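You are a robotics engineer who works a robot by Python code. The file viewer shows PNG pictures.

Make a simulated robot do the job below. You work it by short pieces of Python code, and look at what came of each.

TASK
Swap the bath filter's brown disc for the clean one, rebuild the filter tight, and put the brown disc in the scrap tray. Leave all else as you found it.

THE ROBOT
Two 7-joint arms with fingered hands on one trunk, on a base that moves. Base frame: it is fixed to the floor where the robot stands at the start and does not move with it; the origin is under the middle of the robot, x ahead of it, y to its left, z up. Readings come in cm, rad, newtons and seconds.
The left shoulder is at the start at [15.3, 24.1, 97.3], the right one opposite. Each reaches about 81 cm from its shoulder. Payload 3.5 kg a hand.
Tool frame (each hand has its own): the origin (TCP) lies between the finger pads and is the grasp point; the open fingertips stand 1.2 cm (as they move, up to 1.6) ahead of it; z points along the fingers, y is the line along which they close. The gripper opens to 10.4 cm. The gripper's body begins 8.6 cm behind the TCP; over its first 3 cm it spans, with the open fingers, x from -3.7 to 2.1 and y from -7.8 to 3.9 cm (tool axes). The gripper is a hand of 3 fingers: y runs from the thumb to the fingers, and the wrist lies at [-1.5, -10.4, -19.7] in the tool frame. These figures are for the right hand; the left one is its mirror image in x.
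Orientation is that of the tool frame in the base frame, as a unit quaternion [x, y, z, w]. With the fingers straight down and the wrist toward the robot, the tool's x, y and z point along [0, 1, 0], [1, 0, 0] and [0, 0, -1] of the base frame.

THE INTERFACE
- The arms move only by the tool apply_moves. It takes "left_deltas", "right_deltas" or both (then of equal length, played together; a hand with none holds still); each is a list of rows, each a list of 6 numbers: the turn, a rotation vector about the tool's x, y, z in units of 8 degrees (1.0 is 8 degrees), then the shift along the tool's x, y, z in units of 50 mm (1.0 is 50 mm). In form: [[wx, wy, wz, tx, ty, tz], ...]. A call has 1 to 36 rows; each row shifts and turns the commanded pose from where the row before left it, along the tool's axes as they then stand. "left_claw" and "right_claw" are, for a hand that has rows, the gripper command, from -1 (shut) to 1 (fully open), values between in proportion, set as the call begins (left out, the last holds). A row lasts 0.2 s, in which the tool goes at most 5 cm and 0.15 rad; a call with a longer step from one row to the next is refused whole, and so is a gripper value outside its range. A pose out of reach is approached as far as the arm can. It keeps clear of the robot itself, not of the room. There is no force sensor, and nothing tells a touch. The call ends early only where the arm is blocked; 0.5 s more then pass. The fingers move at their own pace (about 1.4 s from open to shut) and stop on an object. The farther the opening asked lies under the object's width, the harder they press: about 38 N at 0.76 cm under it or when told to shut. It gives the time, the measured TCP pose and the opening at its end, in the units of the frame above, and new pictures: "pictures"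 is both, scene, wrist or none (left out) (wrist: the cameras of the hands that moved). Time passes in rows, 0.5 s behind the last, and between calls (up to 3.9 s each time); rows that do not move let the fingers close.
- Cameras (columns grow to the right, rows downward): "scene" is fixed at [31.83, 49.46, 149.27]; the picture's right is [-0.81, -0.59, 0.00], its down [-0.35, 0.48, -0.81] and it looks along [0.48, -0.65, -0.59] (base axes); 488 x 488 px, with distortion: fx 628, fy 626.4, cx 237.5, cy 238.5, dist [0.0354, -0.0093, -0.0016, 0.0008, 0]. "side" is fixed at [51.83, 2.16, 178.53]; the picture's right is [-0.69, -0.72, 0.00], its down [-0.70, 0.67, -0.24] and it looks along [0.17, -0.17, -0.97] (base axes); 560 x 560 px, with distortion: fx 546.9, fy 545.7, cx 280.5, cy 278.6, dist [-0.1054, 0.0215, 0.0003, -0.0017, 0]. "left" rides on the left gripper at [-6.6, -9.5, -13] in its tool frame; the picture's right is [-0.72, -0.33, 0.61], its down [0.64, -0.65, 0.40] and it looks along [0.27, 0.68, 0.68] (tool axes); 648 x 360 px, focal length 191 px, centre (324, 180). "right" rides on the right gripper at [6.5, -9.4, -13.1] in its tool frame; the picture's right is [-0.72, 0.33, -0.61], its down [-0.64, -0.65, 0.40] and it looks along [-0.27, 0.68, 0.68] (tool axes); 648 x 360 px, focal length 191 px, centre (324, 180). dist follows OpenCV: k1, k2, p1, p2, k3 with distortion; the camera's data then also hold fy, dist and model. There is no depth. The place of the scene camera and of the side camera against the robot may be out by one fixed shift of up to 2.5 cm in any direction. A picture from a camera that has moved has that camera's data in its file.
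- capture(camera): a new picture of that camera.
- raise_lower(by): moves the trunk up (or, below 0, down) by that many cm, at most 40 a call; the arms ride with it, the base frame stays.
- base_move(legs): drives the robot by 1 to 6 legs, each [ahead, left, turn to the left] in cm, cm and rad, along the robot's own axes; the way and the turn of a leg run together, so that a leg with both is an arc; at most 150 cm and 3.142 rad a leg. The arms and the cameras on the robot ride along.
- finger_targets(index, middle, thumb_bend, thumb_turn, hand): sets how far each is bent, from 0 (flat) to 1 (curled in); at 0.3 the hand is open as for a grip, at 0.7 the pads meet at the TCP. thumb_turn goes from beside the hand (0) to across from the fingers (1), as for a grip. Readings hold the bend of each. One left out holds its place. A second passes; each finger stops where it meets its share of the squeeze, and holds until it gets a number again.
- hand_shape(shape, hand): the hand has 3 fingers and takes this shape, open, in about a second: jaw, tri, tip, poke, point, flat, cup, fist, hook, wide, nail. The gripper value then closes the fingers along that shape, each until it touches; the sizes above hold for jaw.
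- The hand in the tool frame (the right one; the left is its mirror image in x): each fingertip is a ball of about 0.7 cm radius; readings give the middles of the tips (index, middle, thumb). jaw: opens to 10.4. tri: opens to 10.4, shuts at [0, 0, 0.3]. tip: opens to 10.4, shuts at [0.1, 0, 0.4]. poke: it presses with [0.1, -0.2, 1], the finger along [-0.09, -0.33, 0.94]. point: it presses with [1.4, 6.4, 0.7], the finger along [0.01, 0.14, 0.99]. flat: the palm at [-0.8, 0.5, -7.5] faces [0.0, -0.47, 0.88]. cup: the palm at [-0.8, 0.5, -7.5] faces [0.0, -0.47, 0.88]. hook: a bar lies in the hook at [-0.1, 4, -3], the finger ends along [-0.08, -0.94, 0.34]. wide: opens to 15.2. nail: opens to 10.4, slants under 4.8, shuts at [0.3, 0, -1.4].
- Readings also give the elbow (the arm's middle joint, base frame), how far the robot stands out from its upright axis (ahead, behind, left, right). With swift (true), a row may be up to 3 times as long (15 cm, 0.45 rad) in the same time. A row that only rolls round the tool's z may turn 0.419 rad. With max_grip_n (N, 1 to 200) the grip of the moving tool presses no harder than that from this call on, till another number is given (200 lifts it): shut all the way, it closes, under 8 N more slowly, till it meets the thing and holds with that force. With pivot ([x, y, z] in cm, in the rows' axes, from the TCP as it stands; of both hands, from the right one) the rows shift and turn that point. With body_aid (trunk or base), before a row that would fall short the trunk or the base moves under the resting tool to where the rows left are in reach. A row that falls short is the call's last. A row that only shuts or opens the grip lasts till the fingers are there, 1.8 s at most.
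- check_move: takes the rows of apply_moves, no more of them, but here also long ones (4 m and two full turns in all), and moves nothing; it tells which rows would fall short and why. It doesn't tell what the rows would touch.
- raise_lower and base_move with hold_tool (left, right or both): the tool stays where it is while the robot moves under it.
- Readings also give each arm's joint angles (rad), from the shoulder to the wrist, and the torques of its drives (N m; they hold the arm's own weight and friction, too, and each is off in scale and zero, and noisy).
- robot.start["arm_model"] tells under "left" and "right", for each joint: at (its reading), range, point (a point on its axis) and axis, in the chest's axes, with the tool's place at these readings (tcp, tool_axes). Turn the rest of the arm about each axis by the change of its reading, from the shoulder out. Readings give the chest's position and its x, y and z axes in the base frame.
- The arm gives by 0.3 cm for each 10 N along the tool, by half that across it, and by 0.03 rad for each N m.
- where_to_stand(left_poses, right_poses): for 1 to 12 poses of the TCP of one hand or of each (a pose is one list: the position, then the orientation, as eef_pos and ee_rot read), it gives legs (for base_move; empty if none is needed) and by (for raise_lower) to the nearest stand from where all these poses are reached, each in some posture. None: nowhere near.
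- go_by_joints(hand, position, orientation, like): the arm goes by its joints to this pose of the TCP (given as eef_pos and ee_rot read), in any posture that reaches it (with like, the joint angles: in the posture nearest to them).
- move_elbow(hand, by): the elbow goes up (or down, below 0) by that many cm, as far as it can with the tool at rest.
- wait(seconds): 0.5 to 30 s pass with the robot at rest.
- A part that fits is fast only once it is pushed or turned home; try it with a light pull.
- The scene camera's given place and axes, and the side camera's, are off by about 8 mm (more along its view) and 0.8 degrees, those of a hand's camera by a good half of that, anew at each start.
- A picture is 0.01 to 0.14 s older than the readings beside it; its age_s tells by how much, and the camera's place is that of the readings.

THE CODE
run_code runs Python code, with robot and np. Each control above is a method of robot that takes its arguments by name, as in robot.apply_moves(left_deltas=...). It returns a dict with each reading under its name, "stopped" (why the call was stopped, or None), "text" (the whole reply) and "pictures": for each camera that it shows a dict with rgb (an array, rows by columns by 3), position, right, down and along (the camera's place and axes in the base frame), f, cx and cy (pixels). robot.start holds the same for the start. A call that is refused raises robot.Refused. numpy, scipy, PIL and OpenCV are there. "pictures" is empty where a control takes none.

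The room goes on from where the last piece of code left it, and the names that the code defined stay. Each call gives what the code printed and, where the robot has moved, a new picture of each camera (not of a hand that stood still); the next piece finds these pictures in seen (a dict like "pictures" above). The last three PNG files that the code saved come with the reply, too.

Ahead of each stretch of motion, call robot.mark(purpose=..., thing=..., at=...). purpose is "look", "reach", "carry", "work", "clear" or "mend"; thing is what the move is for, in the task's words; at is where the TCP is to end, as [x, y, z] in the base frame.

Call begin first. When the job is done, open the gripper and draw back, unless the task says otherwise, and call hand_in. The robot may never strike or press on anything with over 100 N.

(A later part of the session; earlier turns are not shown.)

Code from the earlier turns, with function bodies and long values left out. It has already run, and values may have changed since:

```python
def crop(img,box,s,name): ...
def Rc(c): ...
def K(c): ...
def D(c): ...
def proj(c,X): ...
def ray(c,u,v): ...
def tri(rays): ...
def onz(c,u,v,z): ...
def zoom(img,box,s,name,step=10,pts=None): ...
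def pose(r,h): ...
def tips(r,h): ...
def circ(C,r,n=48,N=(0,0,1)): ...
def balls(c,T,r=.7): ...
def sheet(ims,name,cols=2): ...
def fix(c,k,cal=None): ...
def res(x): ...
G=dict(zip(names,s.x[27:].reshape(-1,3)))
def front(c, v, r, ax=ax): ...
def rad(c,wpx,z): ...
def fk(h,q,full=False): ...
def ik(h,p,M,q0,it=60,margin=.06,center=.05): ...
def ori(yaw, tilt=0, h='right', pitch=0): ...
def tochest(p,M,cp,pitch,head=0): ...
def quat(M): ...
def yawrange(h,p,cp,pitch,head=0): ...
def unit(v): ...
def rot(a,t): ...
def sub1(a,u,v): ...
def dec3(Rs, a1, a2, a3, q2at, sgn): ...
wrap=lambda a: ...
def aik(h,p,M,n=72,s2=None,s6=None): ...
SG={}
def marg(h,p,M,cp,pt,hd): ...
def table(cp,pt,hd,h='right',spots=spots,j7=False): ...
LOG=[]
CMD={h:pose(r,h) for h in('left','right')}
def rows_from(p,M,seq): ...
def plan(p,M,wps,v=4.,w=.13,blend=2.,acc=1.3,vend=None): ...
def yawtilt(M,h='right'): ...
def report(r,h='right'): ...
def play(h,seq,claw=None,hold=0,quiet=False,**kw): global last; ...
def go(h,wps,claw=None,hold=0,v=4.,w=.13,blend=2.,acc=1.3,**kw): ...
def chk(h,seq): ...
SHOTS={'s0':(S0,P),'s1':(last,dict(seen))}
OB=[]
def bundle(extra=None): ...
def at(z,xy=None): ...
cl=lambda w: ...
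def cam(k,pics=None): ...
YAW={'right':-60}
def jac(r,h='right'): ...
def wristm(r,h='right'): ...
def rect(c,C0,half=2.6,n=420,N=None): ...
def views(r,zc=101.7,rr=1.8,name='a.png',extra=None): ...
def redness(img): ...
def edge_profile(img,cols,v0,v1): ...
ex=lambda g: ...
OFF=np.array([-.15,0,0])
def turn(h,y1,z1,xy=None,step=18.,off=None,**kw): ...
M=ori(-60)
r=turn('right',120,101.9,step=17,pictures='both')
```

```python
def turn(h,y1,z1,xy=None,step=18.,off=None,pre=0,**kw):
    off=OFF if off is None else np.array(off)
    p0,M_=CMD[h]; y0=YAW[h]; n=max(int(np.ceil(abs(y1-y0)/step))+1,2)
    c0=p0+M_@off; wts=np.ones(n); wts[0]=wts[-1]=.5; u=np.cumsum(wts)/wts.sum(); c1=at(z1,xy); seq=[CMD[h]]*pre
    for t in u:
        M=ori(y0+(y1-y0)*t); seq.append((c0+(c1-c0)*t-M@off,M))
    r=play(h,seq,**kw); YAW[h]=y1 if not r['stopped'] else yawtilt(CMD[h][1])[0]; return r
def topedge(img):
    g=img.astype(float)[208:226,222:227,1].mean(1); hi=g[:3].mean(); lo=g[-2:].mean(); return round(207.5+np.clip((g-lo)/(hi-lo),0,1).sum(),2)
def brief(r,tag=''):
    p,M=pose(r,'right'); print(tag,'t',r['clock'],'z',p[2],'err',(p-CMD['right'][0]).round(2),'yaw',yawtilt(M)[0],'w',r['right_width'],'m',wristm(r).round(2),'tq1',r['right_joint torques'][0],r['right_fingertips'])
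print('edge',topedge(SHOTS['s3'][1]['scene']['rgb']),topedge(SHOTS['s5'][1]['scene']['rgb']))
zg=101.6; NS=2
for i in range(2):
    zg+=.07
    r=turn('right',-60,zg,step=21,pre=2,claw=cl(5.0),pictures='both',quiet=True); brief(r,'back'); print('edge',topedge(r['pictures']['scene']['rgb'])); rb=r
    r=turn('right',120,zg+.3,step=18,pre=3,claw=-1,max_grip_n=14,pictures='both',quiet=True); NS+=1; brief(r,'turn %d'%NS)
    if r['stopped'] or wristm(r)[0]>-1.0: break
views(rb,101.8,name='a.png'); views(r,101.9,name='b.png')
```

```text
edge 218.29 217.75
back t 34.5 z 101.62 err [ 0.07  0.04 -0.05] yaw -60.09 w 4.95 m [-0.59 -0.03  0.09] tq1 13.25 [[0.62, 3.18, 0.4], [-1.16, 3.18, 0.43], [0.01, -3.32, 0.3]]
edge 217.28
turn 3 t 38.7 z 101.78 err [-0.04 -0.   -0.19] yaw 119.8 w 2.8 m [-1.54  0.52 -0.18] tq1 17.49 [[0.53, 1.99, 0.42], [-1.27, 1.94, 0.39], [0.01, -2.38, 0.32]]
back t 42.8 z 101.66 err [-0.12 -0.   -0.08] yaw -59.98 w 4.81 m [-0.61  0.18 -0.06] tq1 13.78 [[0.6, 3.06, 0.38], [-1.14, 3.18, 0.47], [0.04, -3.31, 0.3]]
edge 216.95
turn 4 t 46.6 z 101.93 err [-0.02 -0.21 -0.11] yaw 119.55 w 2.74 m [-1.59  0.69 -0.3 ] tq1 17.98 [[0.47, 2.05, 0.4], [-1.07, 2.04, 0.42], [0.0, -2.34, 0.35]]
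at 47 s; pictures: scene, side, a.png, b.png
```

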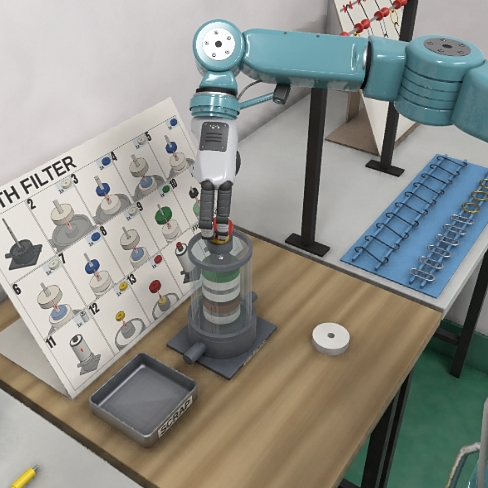

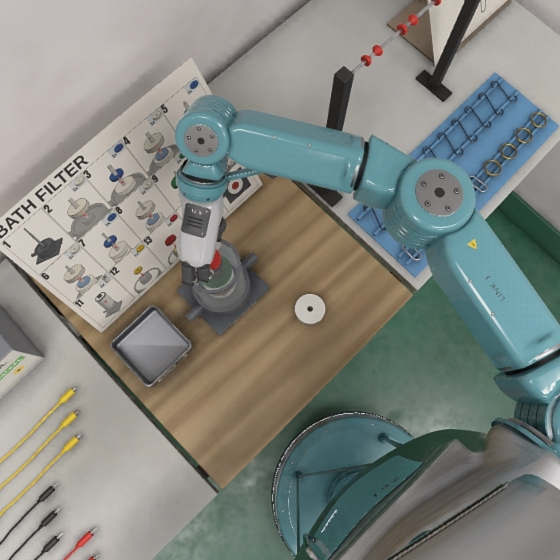

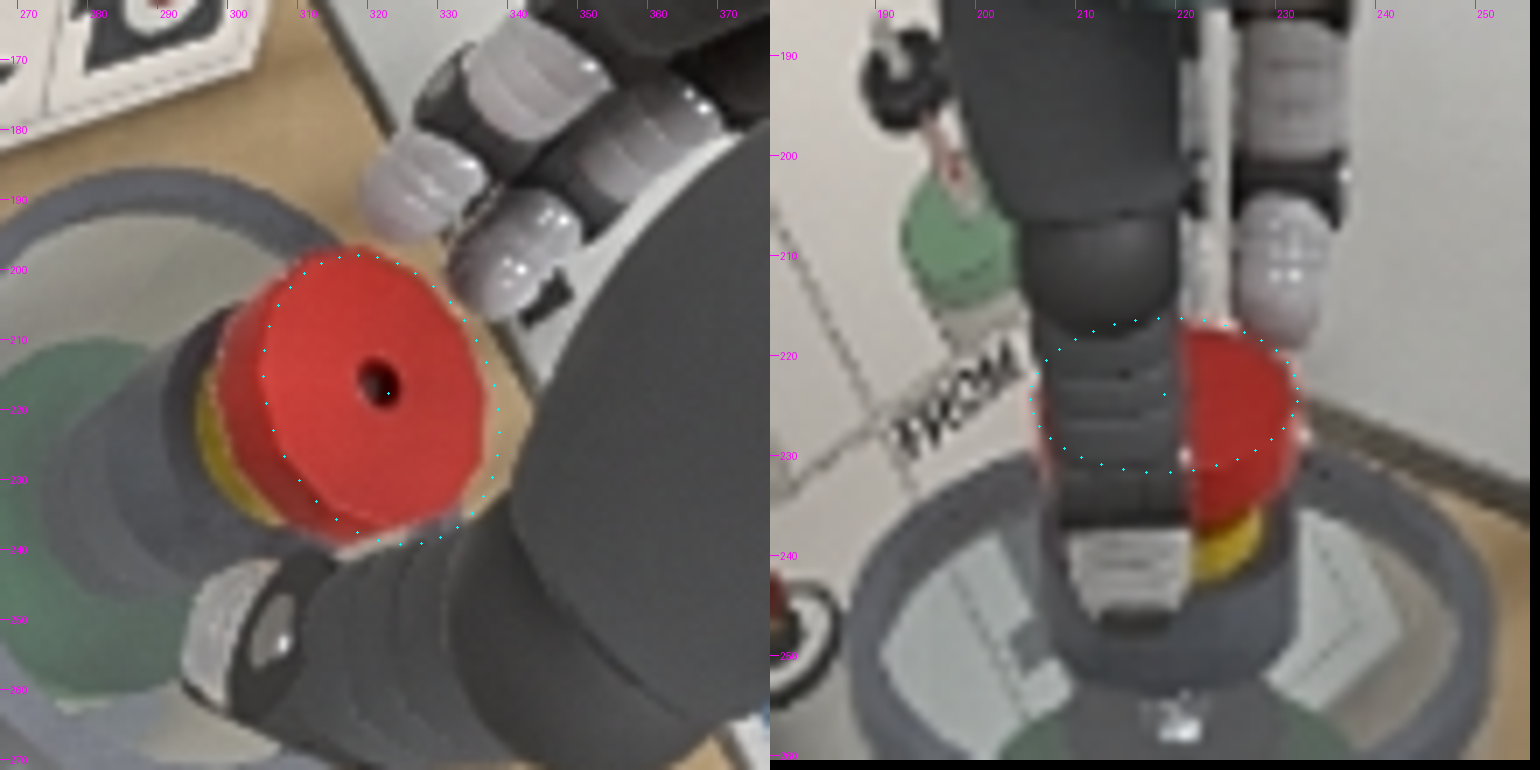

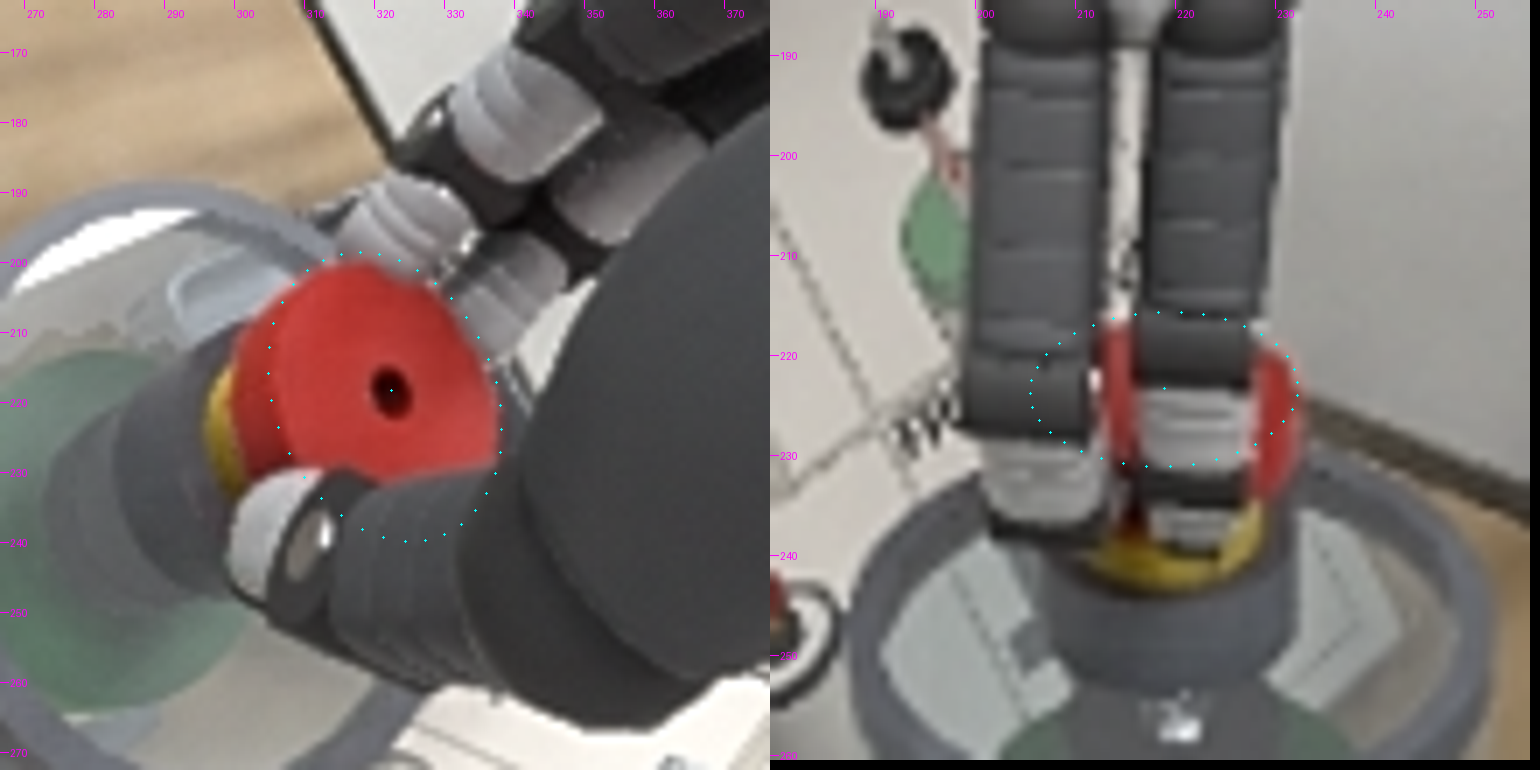

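```python
for i in range(4):
    zg+=.068
    r=turn('right',-60,zg,step=21,pre=2,claw=cl(5.0),pictures='both',quiet=True); brief(r,'back'); print('edge',topedge(r['pictures']['scene']['rgb'])); rb=r
    r=turn('right',120,zg+.3,step=18,pre=3,claw=-1,max_grip_n=14,pictures='both',quiet=True); NS+=1; brief(r,'turn %d'%NS)
    if r['stopped'] or wristm(r)[0]>-1.1: break
views(rb,zg+.05,name='a.png'); views(r,zg+.15,name='b.png')
```

```text
back t 50.6 z 101.88 err [ 0.05 -0.16  0.07] yaw -60.34 w 4.99 m [-0.66  0.04  0.04] tq1 13.22 [[0.61, 3.16, 0.34], [-1.11, 3.16, 0.42], [-0.03, -3.3, 0.33]]
edge 216.8
turn 5 t 54.9 z 102.02 err [-0.01  0.11 -0.09] yaw 119.8 w 2.74 m [-1.51  1.21 -0.56] tq1 17.63 [[0.75, 1.99, 0.35], [-1.07, 1.98, 0.39], [-0.02, -2.27, 0.24]]
back t 58.8 z 101.72 err [-0.06 -0.2  -0.16] yaw -60.57 w 4.99 m [-0.65  0.07  0.05] tq1 13.6 [[0.65, 3.15, 0.39], [-1.03, 3.21, 0.39], [0.0, -3.29, 0.37]]
edge 216.32
turn 6 t 63.2 z 101.83 err [ 0.   -0.14 -0.35] yaw 119.91 w 2.82 m [-1.29  1.28 -0.51] tq1 17.59 [[0.58, 2.09, 0.38], [-1.23, 2.19, 0.37], [-0.18, -2.25, 0.25]]
back t 67.7 z 101.82 err [ 0.01 -0.31 -0.12] yaw -60.2 w 4.97 m [-0.6   0.07 -0.  ] tq1 13.89 [[0.6, 3.14, 0.41], [-1.14, 3.25, 0.41], [-0.08, -3.31, 0.3]]
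edge 216.08
turn 7 t 72.0 z 102.05 err [ 0.04 -0.11 -0.19] yaw 119.91 w 2.77 m [-0.51  1.03 -0.41] tq1 18.02 [[0.61, 2.1, 0.39], [-1.25, 1.97, 0.35], [-0.05, -2.21, 0.3]]
at 72 s; pictures: scene, side, a.png, b.png
```

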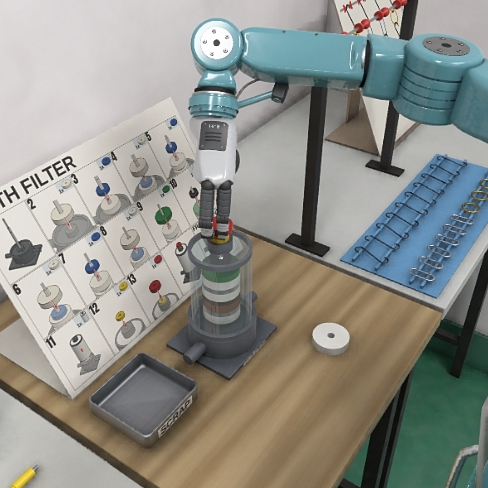

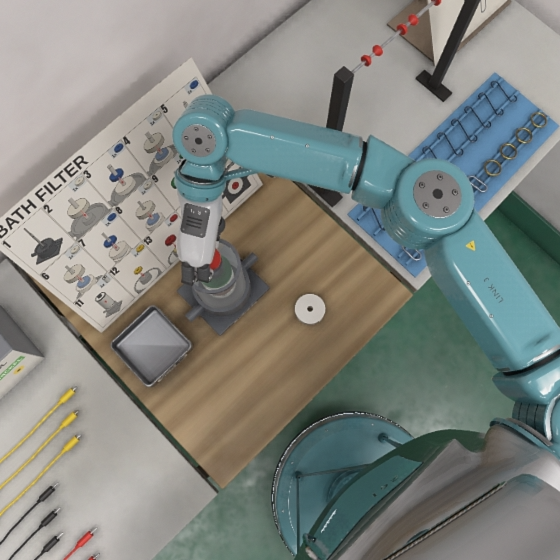

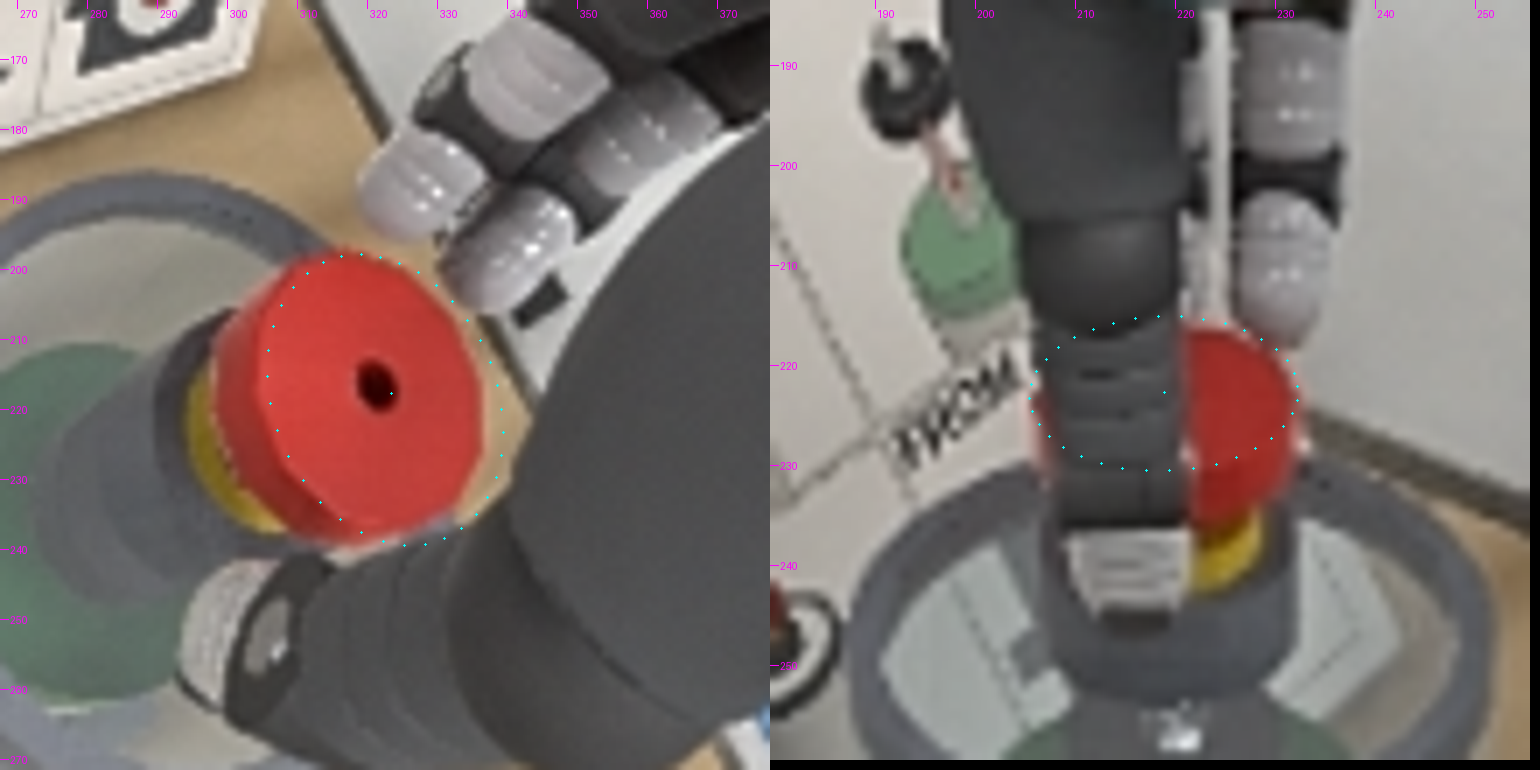

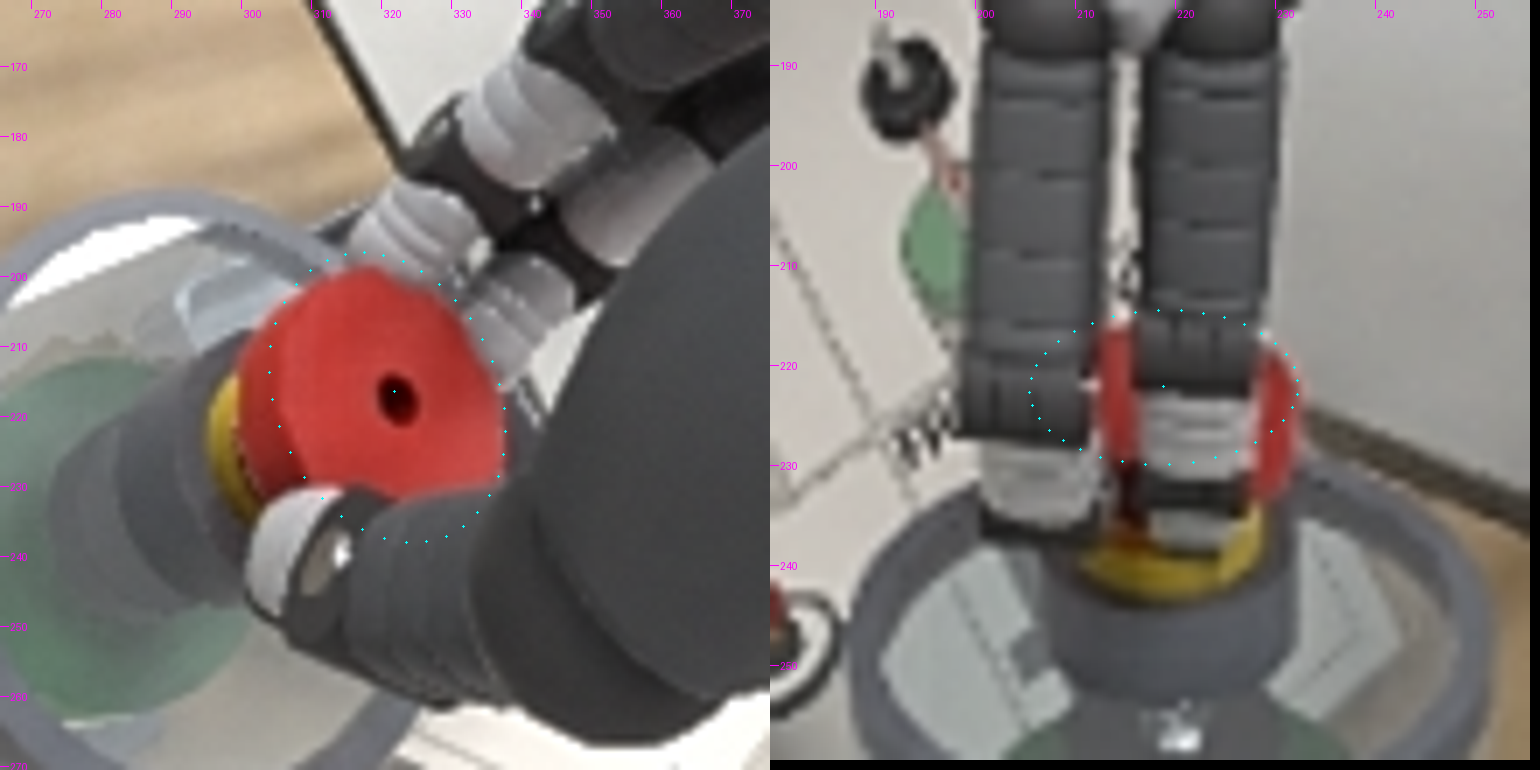

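```python
def gapedge(img,u0=209,u1=219,v0=208,v1=224):
    f=img.astype(float); red=(f[...,0]-f[...,1]); u=u0+np.argmax(red[v1-2:v1+2,u0:u1].mean(0)); g=f[v0:v1,u,1]; hi=g[3:6].mean(); lo=g[-3:].mean()
    return u,round(v0+2.5+np.clip((g[3:]-lo)/(hi-lo),0,1).sum(),2)
for h,c_,r_ in LOG[1:]:
    y=yawtilt(c_[1])[0]
    if y>100: print(round(c_[0][2],2),r_['right_eef_pos'],r_['right_width'],gapedge(r_['pictures']['scene']['rgb']),r_['right_joint torques'],r_['robot x, y, heading'])
for h,c_,r_ in LOG[1:]:
    y=yawtilt(c_[1])[0]
    if y<-50: print(c_[0].round(2),r_['right_eef_pos'],r_['right_joint angles'],r_['chest position'],r_['robot x, y, heading'])
```

```text
101.75 [76.85, -4.56, 101.69] 2.25 (np.int64(212), np.float64(217.85)) [14.02, -2.11, 4.77, 2.83, 1.94, -2.34, 0.56] [21.0, 4.21, 0.003]
101.75 [76.19, -4.57, 101.87] 5.24 (np.int64(213), np.float64(218.46)) [15.73, -0.44, 4.72, 0.4, 0.53, -0.05, 0.07] [21.0, 4.2, 0.003]
101.9 [76.12, -4.82, 101.7] 2.69 (np.int64(215), np.float64(220.5)) [18.14, -1.01, 6.63, 1.3, 1.7, -0.56, 0.21] [21.0, 4.2, 0.003]
101.97 [76.13, -4.73, 101.78] 2.8 (np.int64(215), np.float64(212.5)) [17.49, -0.73, 6.54, 1.37, 1.58, -0.37, 0.17] [20.99, 4.2, 0.001]
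102.04 [76.15, -4.94, 101.93] 2.74 (np.int64(214), np.float64(217.22)) [17.98, -1.47, 6.55, 1.23, 1.65, -0.56, 0.18] [21.0, 4.2, 0.001]
102.11 [76.16, -4.62, 102.02] 2.74 (np.int64(215), np.float64(218.06)) [17.63, -0.67, 5.63, 1.67, 1.63, -1.14, 0.28] [21.0, 4.2, 0.003]
102.18 [76.17, -4.87, 101.83] 2.82 (np.int64(215), np.float64(216.93)) [17.59, -0.94, 5.62, 1.38, 1.41, -1.2, 0.36] [20.99, 4.2, 0.003]
102.24 [76.21, -4.84, 102.05] 2.77 (np.int64(214), np.float64(216.27)) [18.02, 1.73, 5.1, 0.4, 0.61, -1.02, 0.29] [20.99, 4.2, 0.003]
[ 76.2   -4.54 101.6 ] [76.2, -4.55, 101.67] [2.204, 0.063, -2.08, 1.415, 1.628, -1.627, 2.251] [26.54, 3.96, 116.95] [21.0, 4.21, 0.003]
[ 76.2   -4.54 101.6 ] [76.17, -4.57, 101.56] [2.204, 0.061, -2.082, 1.417, 1.628, -1.625, 2.251] [26.55, 3.94, 116.95] [20.99, 4.2, 0.003]
[ 76.2   -4.54 101.7 ] [76.16, -4.63, 101.77] [2.164, 0.086, -2.018, 1.417, 1.574, -1.679, 2.255] [26.58, 3.92, 116.9] [20.99, 4.2, 0.003]
[ 76.42  -4.58 101.6 ] [76.41, -4.56, 101.53] [2.159, 0.084, -2.019, 1.408, 1.569, -1.674, 2.25] [26.6, 3.93, 116.9] [21.0, 4.2, 0.003]
[ 76.42  -4.58 101.67] [76.49, -4.54, 101.62] [2.154, 0.087, -2.016, 1.408, 1.567, -1.674, 2.25] [26.4, 3.91, 117.23] [20.99, 4.2, 0.003]
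[ 76.42  -4.58 101.74] [76.3, -4.58, 101.66] [2.149, 0.087, -2.018, 1.412, 1.562, -1.67, 2.255] [26.31, 3.96, 117.28] [20.99, 4.2, 0.003]
[ 76.42  -4.58 101.81] [76.47, -4.74, 101.88] [2.169, 0.079, -2.04, 1.414, 1.587, -1.656, 2.258] [26.4, 4.07, 117.23] [21.0, 4.2, 0.003]
[ 76.42  -4.58 101.88] [76.36, -4.78, 101.72] [2.159, 0.084, -2.028, 1.41, 1.576, -1.669, 2.258] [26.39, 3.92, 117.32] [21.0, 4.2, 0.003]
[ 76.42  -4.58 101.94] [76.43, -4.89, 101.82] [2.164, 0.084, -2.032, 1.412, 1.58, -1.663, 2.251] [26.29, 3.99, 117.2] [21.0, 4.21, 0.003]
at 72 s; pictures: none, as the robot has not moved
```

```python
r0=r
r=go('right',[(CMD['right'][0]+[0,0,.4],None)],v=.3,pictures='both',quiet=True); brief(r,'pull'); print(r['right_joint torques'])
ims=[zoom(x['pictures']['scene']['rgb'],(195,200,245,260),12,None) for x in(r0,r)]+[zoom(x['pictures']['right']['rgb'],(280,185,350,255),9,None) for x in(r0,r)]
sheet(ims,'a.png')
```

```text
pull t 72.6 z 102.16 err [ 0.11 -0.03 -0.48] yaw 119.91 w 2.76 m [-0.84  1.06 -0.45] tq1 20.28 [[0.61, 2.1, 0.39], [-1.25, 1.97, 0.35], [-0.05, -2.21, 0.3]]
[20.28, 2.17, 6.81, 0.19, 0.94, -1.03, 0.28]
at 73 s; pictures: scene, side, a.png
```

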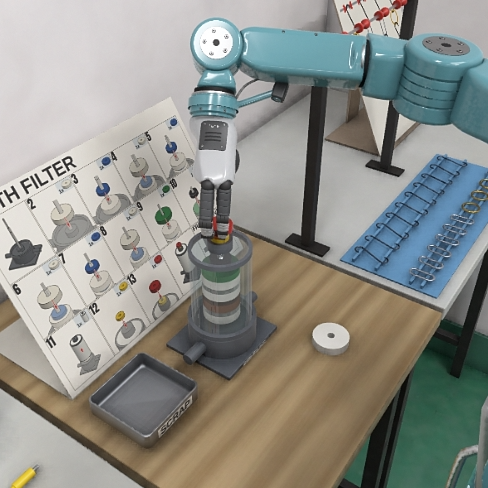

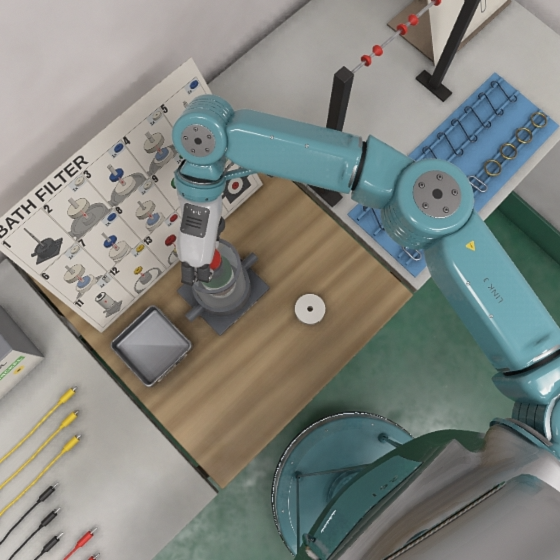

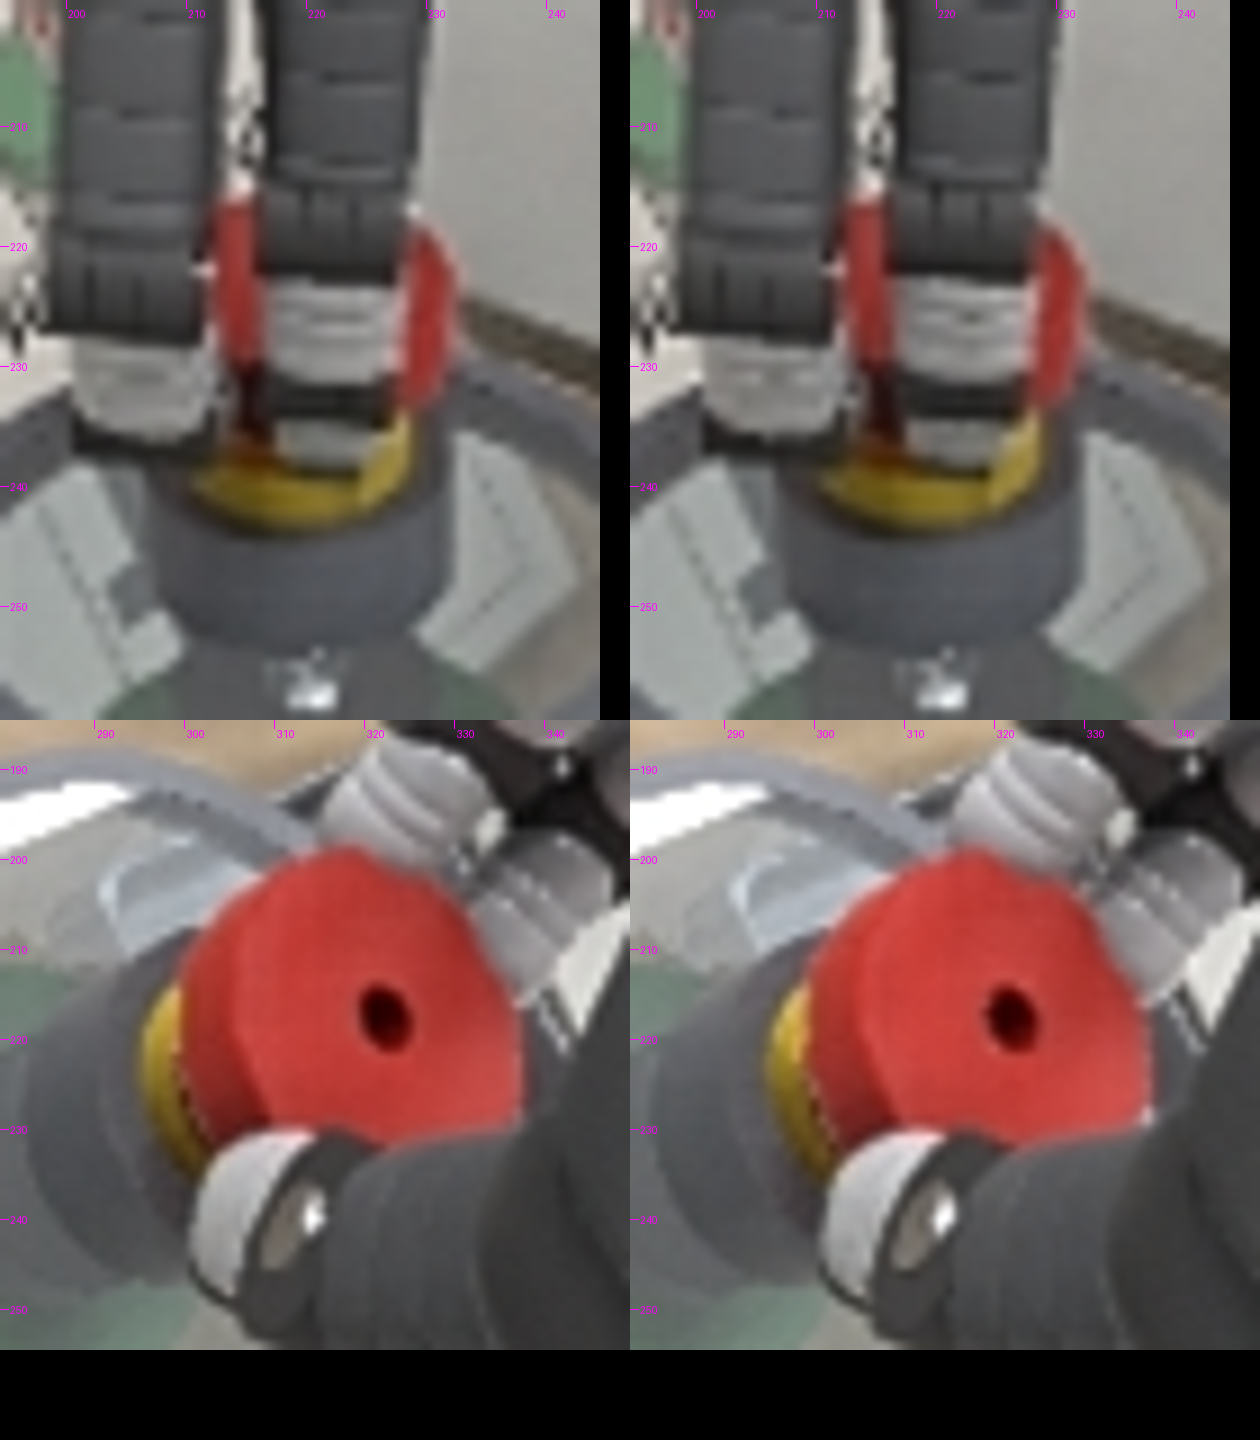

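```python
for i in range(5):
    zg+=.06
    r=turn('right',-60,zg,step=21,pre=2,claw=cl(5.0),pictures='both',quiet=True); brief(r,'back'); print('edge',topedge(r['pictures']['scene']['rgb'])); rb=r
    r=turn('right',120,zg+.65,step=18,pre=3,claw=-1,max_grip_n=14,pictures='both',quiet=True); NS+=1; brief(r,'turn %d'%NS); print(gapedge(r['pictures']['scene']['rgb'],v0=204,v1=222))
    if r['stopped'] or r['right_joint torques'][0]<17.6 or r['right_eef_pos'][2]>zg+.5: break
views(rb,zg+.05,name='a.png'); views(r,zg+.15,name='b.png')
```

```text
back t 76.6 z 101.88 err [-0.05 -0.22 -0.12] yaw -60.34 w 5.01 m [-0.64  0.05 -0.  ] tq1 13.13 [[0.58, 3.25, 0.44], [-1.11, 3.17, 0.41], [0.04, -3.3, 0.24]]
edge 216.08
turn 8 t 80.8 z 102.57 err [-0.01 -0.   -0.08] yaw 120.02 w 2.62 m [-0.11  0.9  -0.38] tq1 15.41 [[0.6, 2.11, 0.4], [-1.2, 1.89, 0.39], [-0.2, -2.28, 0.31]]
(np.int64(215), np.float64(210.68))
at 81 s; pictures: scene, right, side, a.png, b.png
```

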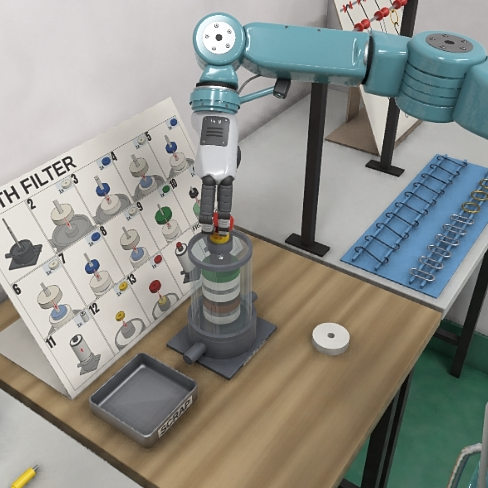

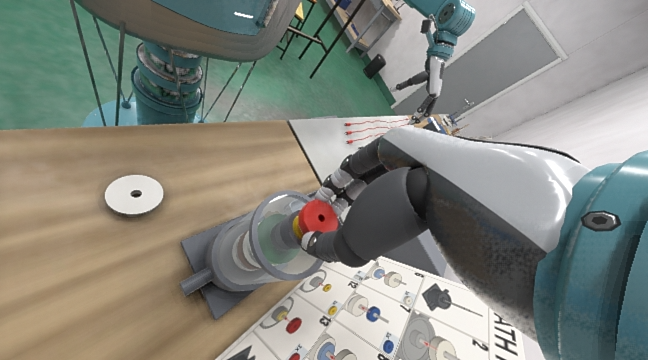

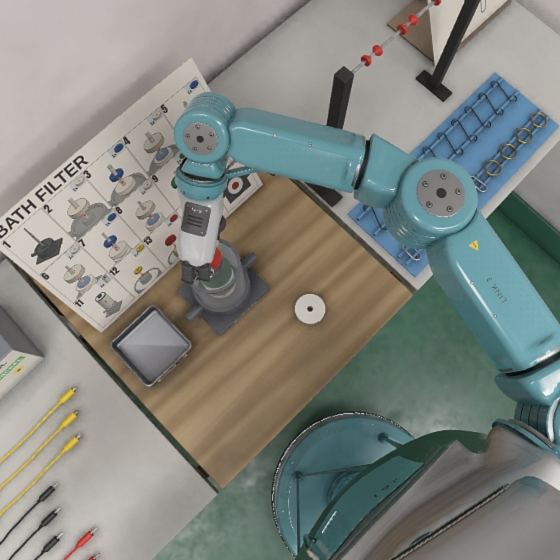

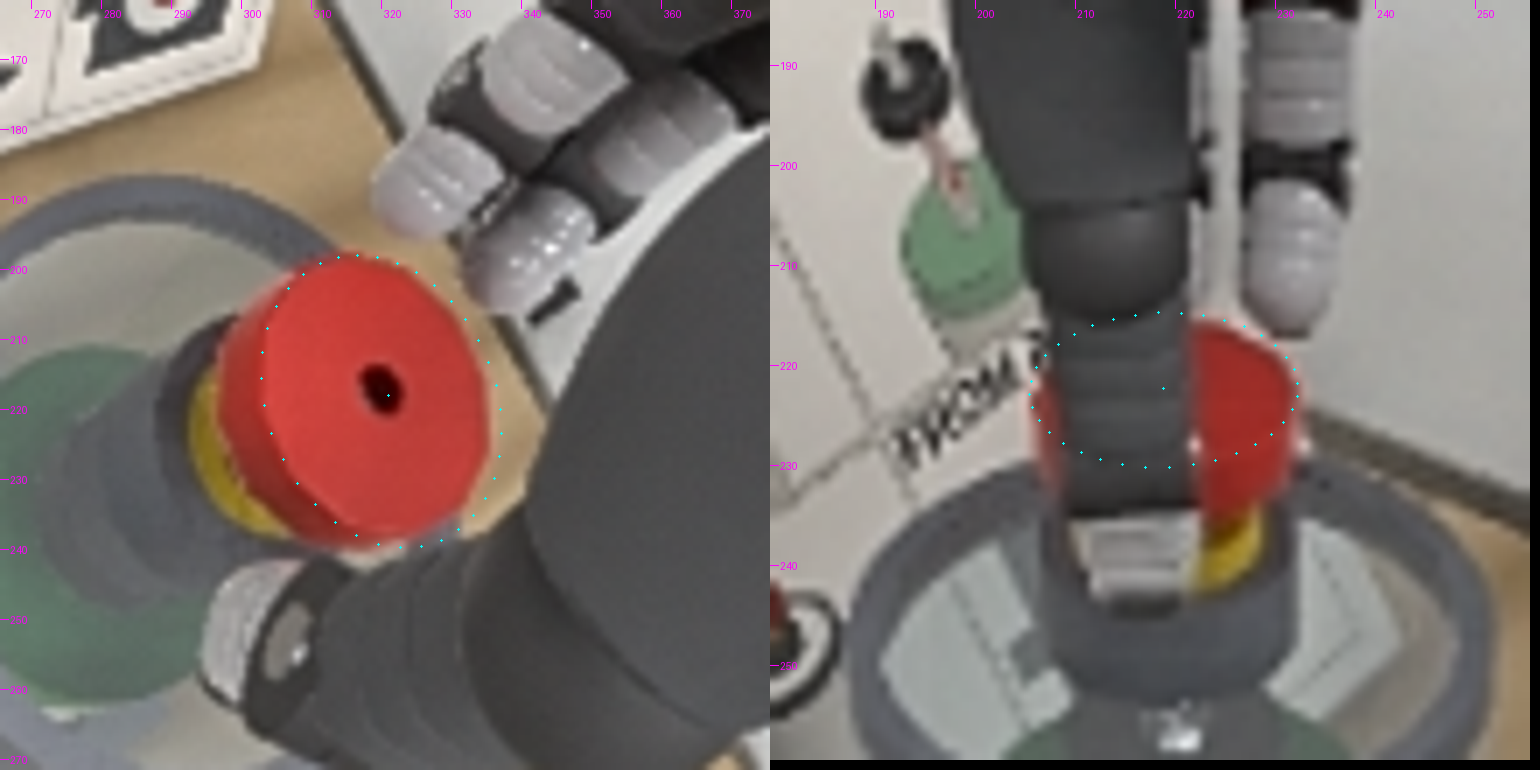

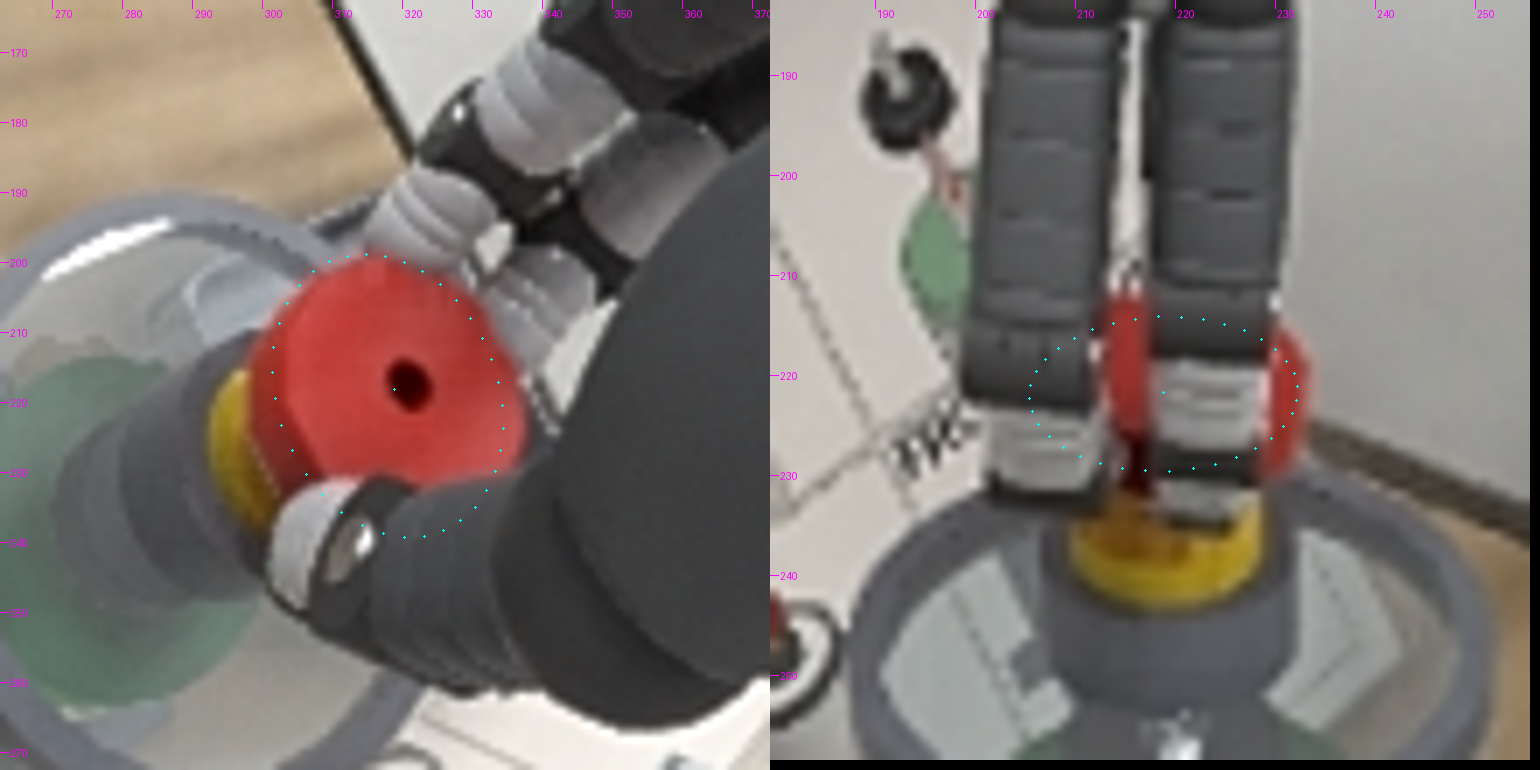

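```python
ZT=80.15
SP={'red':np.array([68.5,-20.]),'yellow':np.array([61.5,-23.]),'black':np.array([55.5,-20.5]),'housing':np.array([57.5,11.])}
SG['right']=(-1,-1); cp=np.array([26.45,3.98,117.1])
for n,xy in SP.items(): print(n,[round(marg('right',np.r_[xy,81.5 if n!='housing' else 95],ori(y),cp,9,0),2) for y in(0,20,40,60,80,100)])
p0=CMD['right'][0]
seq=plan(*CMD['right'],[(p0+[0,0,3.2],None,1.0),((71,-15,104.5),ori(85)),(np.r_[SP['red'],91],ori(55)),(np.r_[SP['red'],83.2],ori(55),2.5)],blend=2.5)
chk('right',seq)
```

```text
red [np.float64(0.4), np.float64(0.45), np.float64(0.56), np.float64(0.71), np.float64(0.88), np.float64(0.82)]
yellow [np.float64(0.17), np.float64(0.23), np.float64(0.34), np.float64(0.48), np.float64(0.62), np.float64(0.76)]
black [np.float64(-0.02), np.float64(0.03), np.float64(0.12), np.float64(0.24), np.float64(0.37), np.float64(0.49)]
housing [np.float64(0.32), np.float64(0.37), np.float64(0.34), np.float64(0.38), np.float64(0.48), np.float64(0.62)]
18 every row is in reach
right fingertips at the last pose, as now bent (base frame): [[69.1, -18.1, 82.6], [70.4, -19.3, 82.6], [67.2, -22.1, 82.7]]
at 81 s; pictures: scene, side
```

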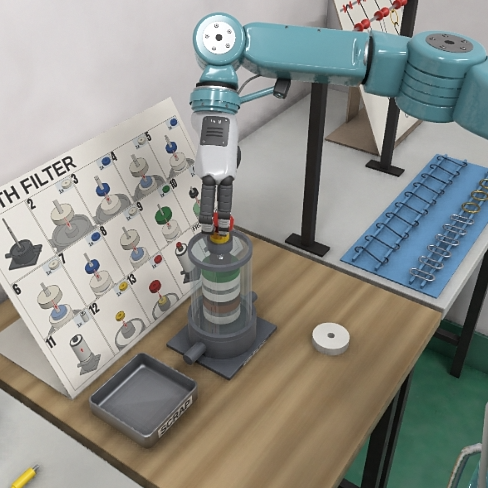

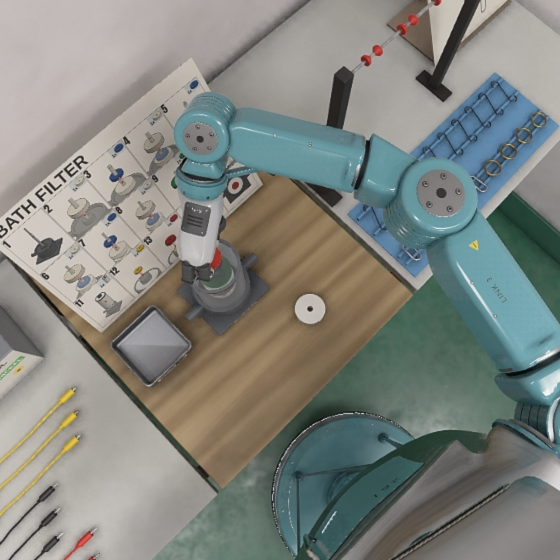

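```python
robot.mark(purpose='carry',thing='red nut to a free spot on the bench',at=[68.5,-20,81.7])
r=go('right',[(p0+[0,0,3.5],None,1.0),((70,-13.5,104.5),ori(72)),(np.r_[SP['red'],91],ori(50)),(np.r_[SP['red'],83.2],ori(50),2.5)],blend=2.5,pictures='both')
SHOTS['s6']=(r,dict(r['pictures']))
c=cam('scene',r['pictures']); u,v=proj(c,np.r_[SP['red'],82.5])[0]
zoom(c['rgb'],(int(u-35),int(v-35),int(u+35),int(v+35)),12,'a.png',pts=np.vstack([proj(c,circ(np.r_[SP['red'],83.2],1.78)),proj(c,circ(np.r_[SP['red'],81.55],1.0))]))
zoom(c['rgb'],(185,205,255,275),14,'b.png',pts=proj(c,[at(z) for z in(99.5,100,100.5,101,101.5)]))
zoom(r['pictures']['right']['rgb'],(280,180,360,260),10,'c.png')
```

```text
t 85.0 stop None pos [ 68.45 -20.14  83.11] ytp (np.float64(50.12), np.float64(0.22), np.float64(0.28)) err [-0.05 -0.14 -0.09] [ 0.36 -0.01  0.12] w 2.64
  tips [[0.61, 1.98, 0.41], [-1.14, 1.86, 0.41], [-0.14, -2.38, 0.27]] bend [0.6, 0.62, 0.58, 1.0]
  q [1.676, 1.121, -1.979, 1.913, 1.442, -0.501, -0.079] tq [9.46, 0.18, 5.82, 1.59, 0.02, 0.5, 0.12] el [44.11, -46.07, 114.67] chest [26.51, 3.9, 116.87]
at 85 s; pictures: scene, right, side, a.png, b.png, c.png
```

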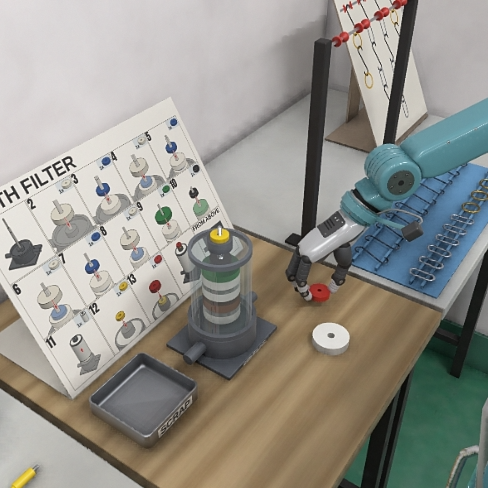

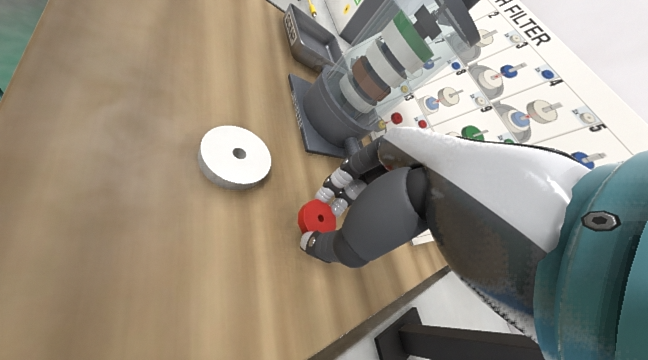

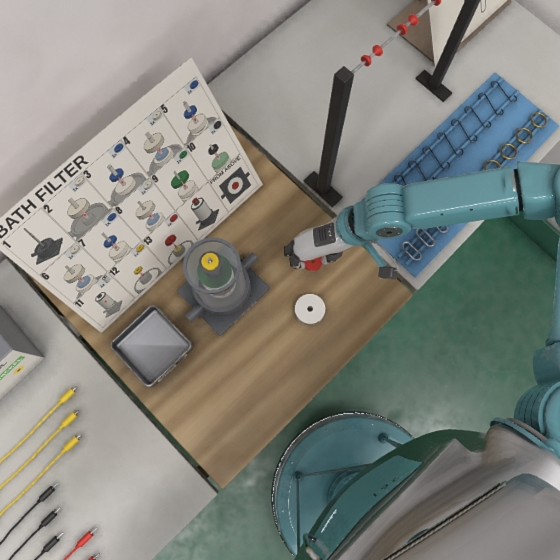

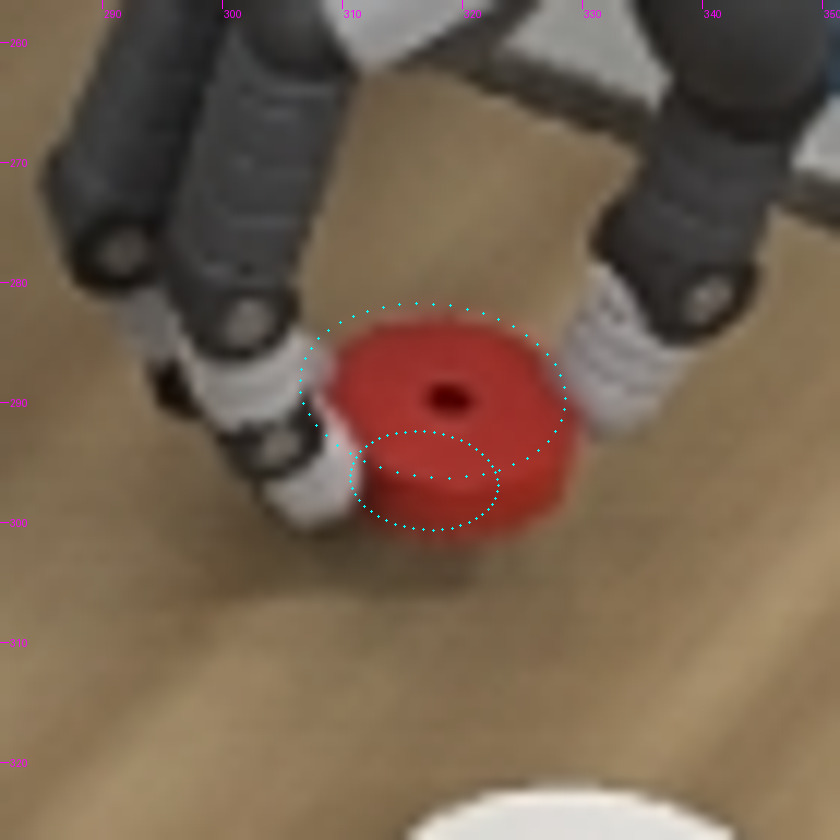

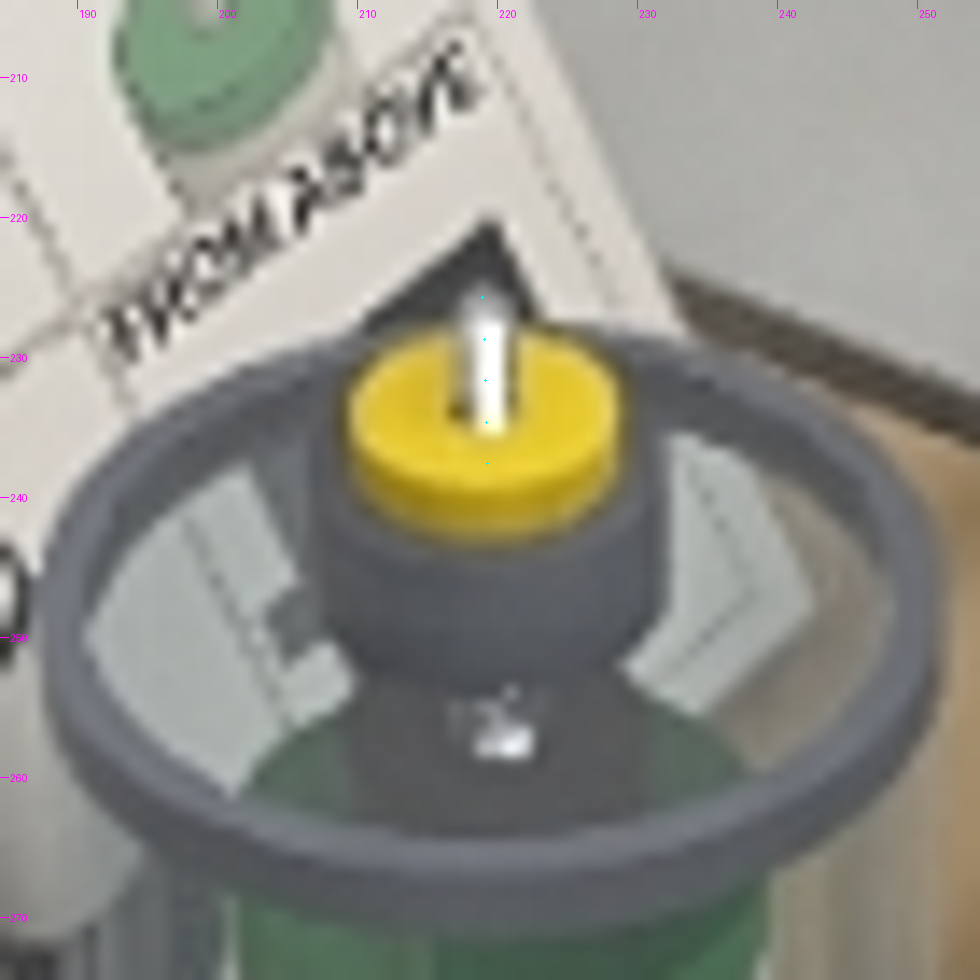

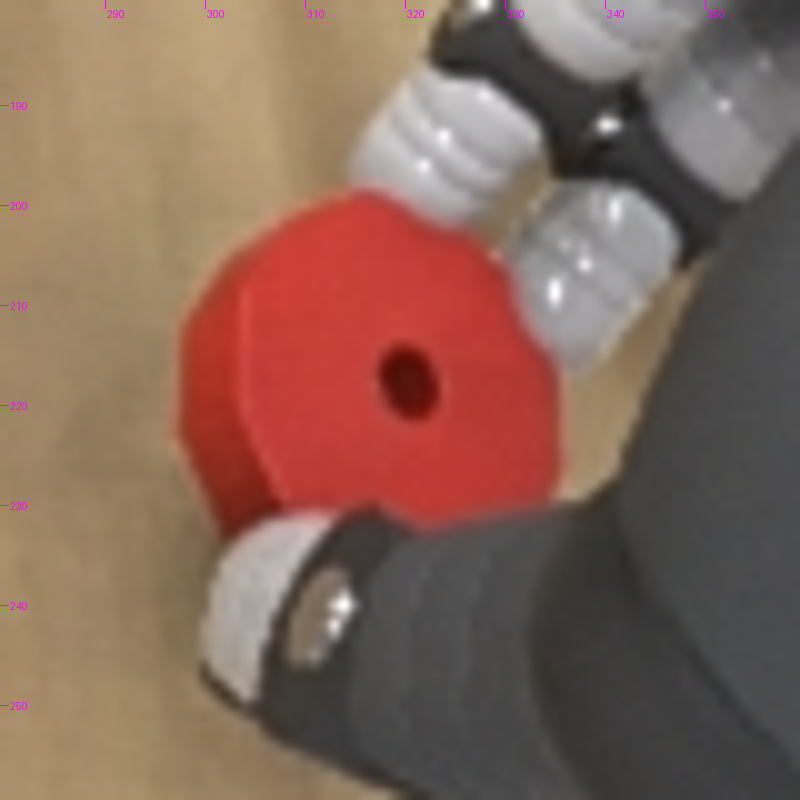

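```python
r=go('right',[(np.r_[SP['red'],81.7],None)],v=.6,pictures='both',quiet=True); brief(r,'down'); print(r['right_joint torques'])
c=cam('right',SHOTS['s6'][1])
zoom(c['rgb'],(280,0,490,165),6.5,'a.png')
c=cam('scene',r['pictures']); u,v=proj(c,np.r_[SP['red'],81.5])[0]
zoom(c['rgb'],(int(u-35),int(v-35),int(u+35),int(v+35)),10,'b.png',pts=np.vstack([proj(c,circ(np.r_[SP['red'],81.6],1.78))]))
```

```text
down t 86.0 z 81.66 err [-0.03 -0.09 -0.04] yaw 49.65 w 2.69 m [-0.55  0.02 -0.  ] tq1 8.69 [[0.61, 1.98, 0.41], [-1.08, 1.81, 0.39], [-0.14, -2.38, 0.27]]
[8.69, -0.11, 5.45, 1.13, 0.03, 0.55, 0.01]
at 86 s; pictures: scene, right, side, a.png, b.png
```

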